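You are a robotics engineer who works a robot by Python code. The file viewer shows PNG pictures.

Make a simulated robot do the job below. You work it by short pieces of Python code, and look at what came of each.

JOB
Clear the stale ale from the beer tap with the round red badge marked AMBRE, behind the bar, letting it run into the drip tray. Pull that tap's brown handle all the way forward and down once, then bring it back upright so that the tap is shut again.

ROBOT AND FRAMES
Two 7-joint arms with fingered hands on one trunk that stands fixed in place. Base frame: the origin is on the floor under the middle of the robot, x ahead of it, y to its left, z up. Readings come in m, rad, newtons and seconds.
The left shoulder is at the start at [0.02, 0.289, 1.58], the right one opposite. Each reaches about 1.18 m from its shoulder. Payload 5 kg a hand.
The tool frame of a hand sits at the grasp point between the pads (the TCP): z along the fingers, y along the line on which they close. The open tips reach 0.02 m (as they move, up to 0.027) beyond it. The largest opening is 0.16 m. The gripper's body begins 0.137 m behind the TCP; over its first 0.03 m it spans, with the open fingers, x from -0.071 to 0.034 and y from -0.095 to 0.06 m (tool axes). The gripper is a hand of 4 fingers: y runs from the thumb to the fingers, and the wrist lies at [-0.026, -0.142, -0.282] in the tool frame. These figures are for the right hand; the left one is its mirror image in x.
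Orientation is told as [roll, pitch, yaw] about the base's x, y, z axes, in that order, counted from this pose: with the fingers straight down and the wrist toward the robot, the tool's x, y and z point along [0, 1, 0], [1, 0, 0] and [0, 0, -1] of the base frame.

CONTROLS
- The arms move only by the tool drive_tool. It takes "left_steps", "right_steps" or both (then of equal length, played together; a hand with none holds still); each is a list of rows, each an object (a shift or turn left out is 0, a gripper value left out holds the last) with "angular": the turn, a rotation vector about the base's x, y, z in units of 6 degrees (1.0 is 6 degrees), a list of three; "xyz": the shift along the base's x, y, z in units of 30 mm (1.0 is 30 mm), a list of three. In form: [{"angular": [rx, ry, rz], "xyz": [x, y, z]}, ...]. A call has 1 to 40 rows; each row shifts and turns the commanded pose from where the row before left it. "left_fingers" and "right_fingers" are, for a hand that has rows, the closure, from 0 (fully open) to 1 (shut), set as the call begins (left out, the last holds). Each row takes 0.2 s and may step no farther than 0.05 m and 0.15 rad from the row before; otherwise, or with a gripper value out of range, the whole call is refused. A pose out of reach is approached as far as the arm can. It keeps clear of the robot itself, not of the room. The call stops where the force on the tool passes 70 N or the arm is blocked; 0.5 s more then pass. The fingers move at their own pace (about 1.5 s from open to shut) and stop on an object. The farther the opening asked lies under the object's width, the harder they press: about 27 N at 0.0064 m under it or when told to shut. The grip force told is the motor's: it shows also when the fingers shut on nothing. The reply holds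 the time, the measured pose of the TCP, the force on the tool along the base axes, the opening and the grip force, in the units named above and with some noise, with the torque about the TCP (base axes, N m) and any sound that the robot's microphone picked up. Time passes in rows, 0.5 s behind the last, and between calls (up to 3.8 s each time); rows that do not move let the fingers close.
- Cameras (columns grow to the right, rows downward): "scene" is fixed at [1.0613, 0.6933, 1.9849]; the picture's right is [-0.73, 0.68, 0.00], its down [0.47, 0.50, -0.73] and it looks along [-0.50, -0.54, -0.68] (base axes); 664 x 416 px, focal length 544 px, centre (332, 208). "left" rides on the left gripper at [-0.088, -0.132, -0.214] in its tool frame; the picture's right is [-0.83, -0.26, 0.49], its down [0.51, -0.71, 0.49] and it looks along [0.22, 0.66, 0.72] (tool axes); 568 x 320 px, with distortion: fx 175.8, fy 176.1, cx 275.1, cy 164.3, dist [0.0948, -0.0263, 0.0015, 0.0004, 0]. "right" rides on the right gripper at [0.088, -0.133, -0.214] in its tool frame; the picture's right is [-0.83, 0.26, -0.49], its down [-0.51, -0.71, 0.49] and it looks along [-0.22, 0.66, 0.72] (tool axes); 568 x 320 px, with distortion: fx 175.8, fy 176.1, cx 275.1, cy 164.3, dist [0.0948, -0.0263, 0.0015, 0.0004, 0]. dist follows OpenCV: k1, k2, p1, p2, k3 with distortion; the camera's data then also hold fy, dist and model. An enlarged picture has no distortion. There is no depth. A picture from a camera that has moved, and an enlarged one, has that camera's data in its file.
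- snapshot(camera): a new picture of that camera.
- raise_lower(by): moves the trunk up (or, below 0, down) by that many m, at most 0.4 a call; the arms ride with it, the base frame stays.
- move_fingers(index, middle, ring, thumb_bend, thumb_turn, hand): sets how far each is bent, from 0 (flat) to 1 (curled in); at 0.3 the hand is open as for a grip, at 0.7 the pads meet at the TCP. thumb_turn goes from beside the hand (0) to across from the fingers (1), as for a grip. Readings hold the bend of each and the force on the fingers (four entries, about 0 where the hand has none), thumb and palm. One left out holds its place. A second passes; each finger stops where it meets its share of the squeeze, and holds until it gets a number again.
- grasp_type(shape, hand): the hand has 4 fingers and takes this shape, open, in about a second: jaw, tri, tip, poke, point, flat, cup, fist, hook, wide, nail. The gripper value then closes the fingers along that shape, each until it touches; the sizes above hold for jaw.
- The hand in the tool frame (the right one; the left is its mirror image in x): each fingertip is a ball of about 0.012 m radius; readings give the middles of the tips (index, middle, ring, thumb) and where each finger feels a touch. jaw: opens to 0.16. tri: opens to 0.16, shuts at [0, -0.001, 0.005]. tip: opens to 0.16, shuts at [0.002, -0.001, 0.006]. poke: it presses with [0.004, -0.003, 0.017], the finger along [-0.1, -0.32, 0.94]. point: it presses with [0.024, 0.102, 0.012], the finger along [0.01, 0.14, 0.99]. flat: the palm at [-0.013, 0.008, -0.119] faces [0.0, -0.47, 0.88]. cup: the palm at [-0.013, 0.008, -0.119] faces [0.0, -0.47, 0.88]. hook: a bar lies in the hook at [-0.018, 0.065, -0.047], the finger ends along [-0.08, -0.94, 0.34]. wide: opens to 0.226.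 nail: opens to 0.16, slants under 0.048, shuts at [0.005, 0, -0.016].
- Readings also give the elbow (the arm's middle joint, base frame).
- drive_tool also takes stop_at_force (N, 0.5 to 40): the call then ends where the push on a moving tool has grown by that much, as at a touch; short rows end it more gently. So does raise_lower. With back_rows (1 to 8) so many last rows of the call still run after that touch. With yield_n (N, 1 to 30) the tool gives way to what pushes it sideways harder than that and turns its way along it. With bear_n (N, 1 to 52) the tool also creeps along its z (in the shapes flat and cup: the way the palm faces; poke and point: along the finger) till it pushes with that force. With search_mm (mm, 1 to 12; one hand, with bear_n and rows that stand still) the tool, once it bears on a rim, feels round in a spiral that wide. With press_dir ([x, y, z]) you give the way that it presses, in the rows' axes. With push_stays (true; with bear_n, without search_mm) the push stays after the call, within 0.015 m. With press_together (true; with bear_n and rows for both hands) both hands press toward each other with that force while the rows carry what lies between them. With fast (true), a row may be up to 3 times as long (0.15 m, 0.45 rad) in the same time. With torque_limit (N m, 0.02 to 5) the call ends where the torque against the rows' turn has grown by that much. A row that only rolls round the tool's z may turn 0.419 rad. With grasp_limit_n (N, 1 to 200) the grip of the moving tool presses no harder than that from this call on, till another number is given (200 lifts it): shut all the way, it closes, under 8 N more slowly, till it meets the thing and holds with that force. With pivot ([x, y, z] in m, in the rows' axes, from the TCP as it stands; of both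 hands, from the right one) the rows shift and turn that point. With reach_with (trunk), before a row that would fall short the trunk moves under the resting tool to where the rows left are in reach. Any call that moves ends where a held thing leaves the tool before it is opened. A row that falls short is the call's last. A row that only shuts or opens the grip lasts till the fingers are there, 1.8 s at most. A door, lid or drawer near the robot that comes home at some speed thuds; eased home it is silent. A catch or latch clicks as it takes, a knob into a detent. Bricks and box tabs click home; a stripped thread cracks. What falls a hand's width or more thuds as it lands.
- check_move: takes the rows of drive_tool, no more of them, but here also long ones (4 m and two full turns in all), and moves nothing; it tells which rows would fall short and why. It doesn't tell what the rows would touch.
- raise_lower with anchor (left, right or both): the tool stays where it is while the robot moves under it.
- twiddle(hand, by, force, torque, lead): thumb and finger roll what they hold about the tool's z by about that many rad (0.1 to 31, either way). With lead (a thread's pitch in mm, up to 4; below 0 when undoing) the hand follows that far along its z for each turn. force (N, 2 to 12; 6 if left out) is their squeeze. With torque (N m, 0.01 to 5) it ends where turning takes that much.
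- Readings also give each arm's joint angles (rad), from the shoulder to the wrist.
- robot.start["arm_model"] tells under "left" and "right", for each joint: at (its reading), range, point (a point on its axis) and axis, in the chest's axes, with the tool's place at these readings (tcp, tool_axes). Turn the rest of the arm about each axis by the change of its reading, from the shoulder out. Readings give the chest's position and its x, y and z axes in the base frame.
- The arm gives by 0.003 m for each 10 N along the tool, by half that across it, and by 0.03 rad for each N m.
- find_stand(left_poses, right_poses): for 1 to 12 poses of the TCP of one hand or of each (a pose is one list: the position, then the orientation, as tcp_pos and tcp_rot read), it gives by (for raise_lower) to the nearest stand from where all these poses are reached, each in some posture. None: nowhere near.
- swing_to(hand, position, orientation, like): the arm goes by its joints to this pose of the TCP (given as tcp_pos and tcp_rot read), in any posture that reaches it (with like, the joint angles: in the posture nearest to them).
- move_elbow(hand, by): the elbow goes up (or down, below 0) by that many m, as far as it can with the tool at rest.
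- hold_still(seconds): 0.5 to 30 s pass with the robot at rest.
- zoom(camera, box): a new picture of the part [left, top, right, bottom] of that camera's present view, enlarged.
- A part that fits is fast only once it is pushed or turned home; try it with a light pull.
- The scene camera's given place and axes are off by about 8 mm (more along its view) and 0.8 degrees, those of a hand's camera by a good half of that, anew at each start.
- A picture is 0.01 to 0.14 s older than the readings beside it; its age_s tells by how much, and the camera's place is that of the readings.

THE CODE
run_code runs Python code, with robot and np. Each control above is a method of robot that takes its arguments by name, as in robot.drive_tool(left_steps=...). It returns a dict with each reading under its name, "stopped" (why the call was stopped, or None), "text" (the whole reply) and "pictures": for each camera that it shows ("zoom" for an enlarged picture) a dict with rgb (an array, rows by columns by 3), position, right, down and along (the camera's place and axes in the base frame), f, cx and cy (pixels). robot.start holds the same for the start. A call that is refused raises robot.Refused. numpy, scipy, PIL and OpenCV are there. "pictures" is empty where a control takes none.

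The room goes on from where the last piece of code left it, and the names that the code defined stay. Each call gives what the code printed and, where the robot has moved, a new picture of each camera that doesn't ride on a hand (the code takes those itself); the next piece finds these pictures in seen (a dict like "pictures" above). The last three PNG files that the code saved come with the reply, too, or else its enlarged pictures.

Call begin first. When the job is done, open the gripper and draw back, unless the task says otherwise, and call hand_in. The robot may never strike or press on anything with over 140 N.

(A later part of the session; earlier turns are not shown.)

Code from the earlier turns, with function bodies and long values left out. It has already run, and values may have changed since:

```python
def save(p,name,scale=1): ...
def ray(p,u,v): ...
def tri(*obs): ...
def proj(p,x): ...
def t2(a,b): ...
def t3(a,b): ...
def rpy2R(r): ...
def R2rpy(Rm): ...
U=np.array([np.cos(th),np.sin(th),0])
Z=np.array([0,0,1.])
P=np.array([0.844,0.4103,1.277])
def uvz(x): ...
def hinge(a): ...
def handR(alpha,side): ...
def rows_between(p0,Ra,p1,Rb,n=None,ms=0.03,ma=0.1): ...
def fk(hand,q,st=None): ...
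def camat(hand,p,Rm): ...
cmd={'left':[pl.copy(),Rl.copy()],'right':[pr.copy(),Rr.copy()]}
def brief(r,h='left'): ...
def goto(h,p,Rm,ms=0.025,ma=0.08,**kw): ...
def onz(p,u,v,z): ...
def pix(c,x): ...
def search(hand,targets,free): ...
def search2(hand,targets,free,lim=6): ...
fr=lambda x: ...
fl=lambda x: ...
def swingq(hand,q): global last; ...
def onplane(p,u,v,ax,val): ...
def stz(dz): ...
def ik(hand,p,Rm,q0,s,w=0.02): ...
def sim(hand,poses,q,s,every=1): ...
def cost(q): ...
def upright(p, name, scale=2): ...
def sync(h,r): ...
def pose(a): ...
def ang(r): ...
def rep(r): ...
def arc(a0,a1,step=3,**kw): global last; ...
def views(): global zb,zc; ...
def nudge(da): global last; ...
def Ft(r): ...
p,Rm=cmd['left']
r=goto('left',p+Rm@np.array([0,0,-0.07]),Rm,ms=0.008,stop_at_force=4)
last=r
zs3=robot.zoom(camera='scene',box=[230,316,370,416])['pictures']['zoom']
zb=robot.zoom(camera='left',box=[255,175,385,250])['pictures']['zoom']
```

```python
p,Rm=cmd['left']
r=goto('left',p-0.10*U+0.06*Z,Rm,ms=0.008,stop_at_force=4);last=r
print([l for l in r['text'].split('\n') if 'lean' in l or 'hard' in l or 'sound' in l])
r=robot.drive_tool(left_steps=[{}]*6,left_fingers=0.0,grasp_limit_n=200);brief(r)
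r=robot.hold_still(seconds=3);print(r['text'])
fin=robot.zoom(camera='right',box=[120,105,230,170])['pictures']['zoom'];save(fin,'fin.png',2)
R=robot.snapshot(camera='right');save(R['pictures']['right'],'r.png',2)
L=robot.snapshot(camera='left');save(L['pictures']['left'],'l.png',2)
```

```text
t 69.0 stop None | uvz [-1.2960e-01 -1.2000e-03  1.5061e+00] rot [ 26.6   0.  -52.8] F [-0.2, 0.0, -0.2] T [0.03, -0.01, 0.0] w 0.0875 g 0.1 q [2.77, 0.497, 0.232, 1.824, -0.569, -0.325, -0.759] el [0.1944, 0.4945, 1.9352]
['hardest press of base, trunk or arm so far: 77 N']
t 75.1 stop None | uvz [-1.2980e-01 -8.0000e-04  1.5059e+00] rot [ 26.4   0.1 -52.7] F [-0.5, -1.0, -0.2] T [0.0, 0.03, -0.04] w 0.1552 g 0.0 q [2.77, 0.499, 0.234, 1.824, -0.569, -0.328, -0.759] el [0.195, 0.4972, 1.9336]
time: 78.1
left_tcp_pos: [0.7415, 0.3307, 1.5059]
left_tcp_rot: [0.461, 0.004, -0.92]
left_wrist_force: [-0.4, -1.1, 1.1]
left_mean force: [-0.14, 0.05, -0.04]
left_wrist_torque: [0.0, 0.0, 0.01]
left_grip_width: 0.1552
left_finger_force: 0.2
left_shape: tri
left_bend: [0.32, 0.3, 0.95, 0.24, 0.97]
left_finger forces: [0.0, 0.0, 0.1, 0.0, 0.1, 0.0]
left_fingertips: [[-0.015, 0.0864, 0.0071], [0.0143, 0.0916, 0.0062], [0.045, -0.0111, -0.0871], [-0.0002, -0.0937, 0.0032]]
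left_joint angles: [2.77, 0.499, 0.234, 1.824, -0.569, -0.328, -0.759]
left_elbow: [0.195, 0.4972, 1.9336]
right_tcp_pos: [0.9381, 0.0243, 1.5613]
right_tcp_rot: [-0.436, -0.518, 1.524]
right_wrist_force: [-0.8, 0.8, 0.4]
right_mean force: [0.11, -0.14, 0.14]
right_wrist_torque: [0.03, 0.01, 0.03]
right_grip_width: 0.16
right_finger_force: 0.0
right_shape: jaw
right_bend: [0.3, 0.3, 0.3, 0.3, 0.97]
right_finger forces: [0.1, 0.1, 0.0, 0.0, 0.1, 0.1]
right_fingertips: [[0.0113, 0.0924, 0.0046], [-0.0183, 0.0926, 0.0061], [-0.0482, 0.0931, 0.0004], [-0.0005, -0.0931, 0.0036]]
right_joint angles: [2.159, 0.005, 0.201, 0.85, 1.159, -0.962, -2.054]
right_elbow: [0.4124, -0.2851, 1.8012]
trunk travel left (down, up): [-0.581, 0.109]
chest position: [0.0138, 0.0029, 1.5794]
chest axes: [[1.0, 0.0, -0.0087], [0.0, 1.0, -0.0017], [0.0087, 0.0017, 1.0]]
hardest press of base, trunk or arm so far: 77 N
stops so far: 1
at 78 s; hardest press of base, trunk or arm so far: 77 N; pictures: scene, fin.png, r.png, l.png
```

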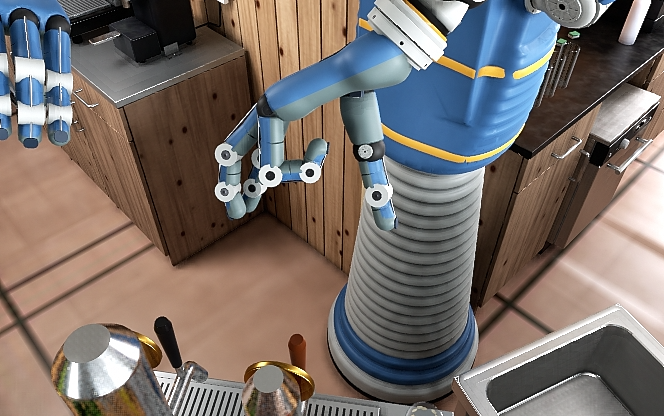

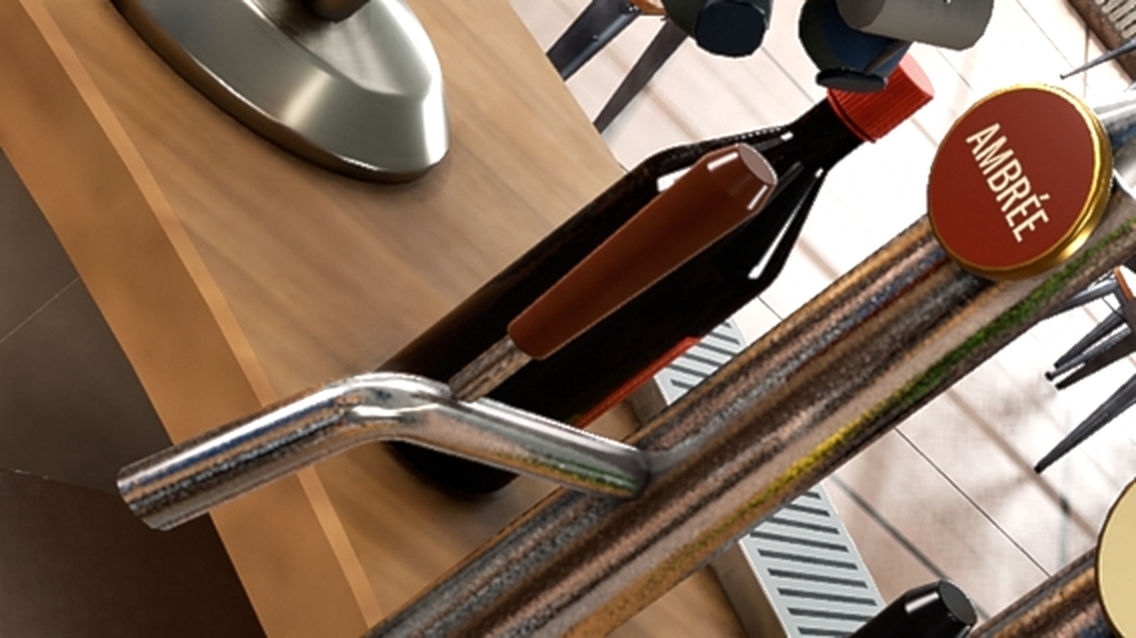

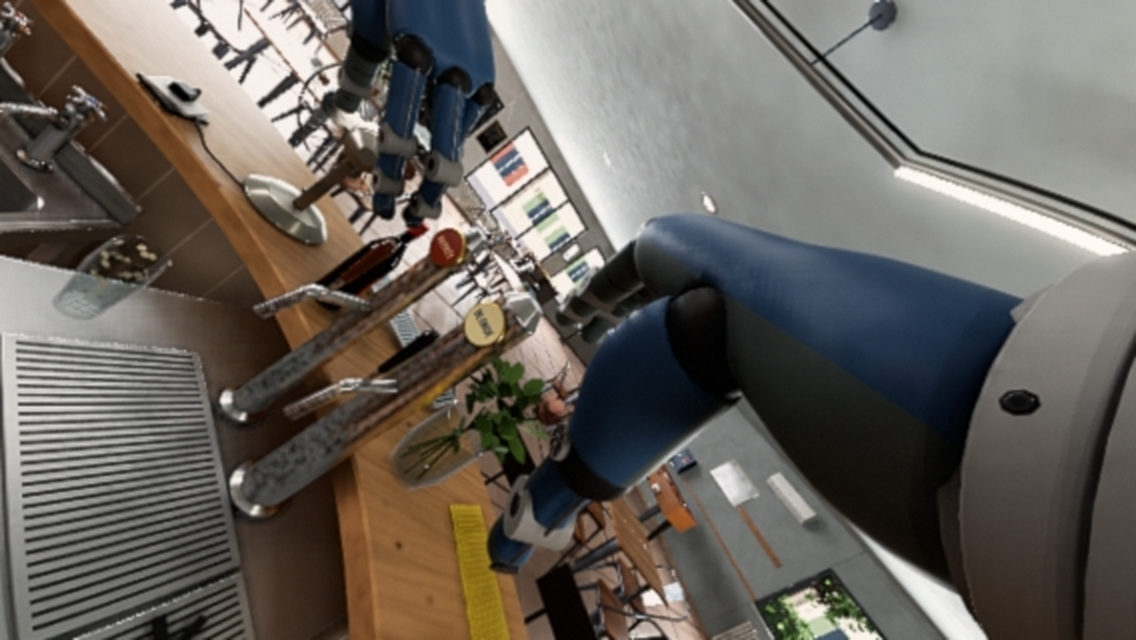

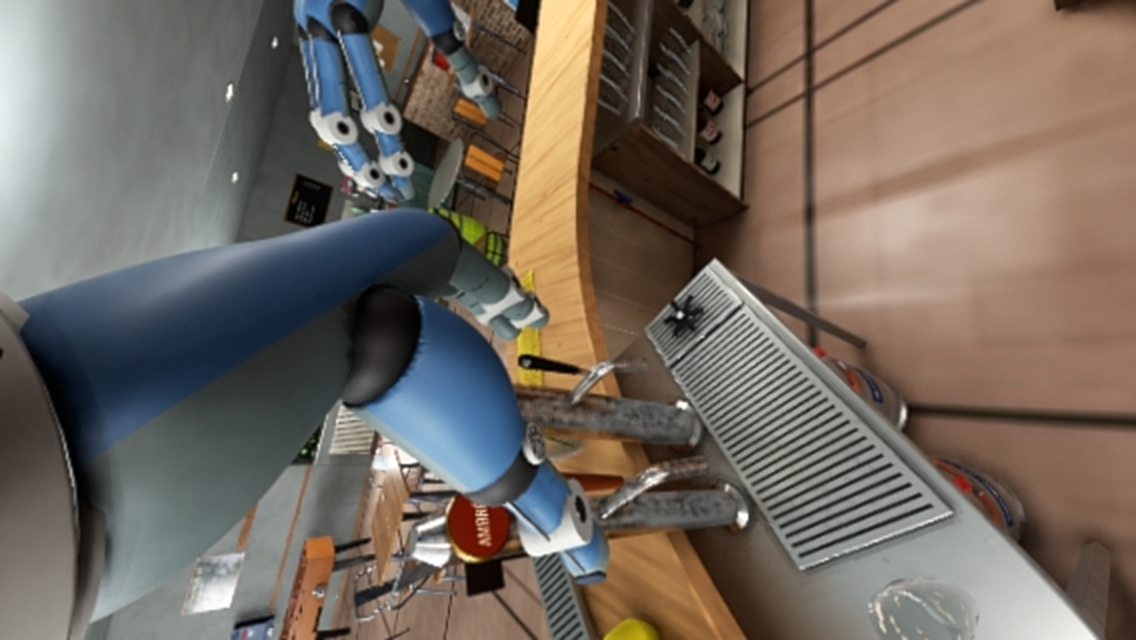

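Request:
hand_in()

```text
Handed in.
```

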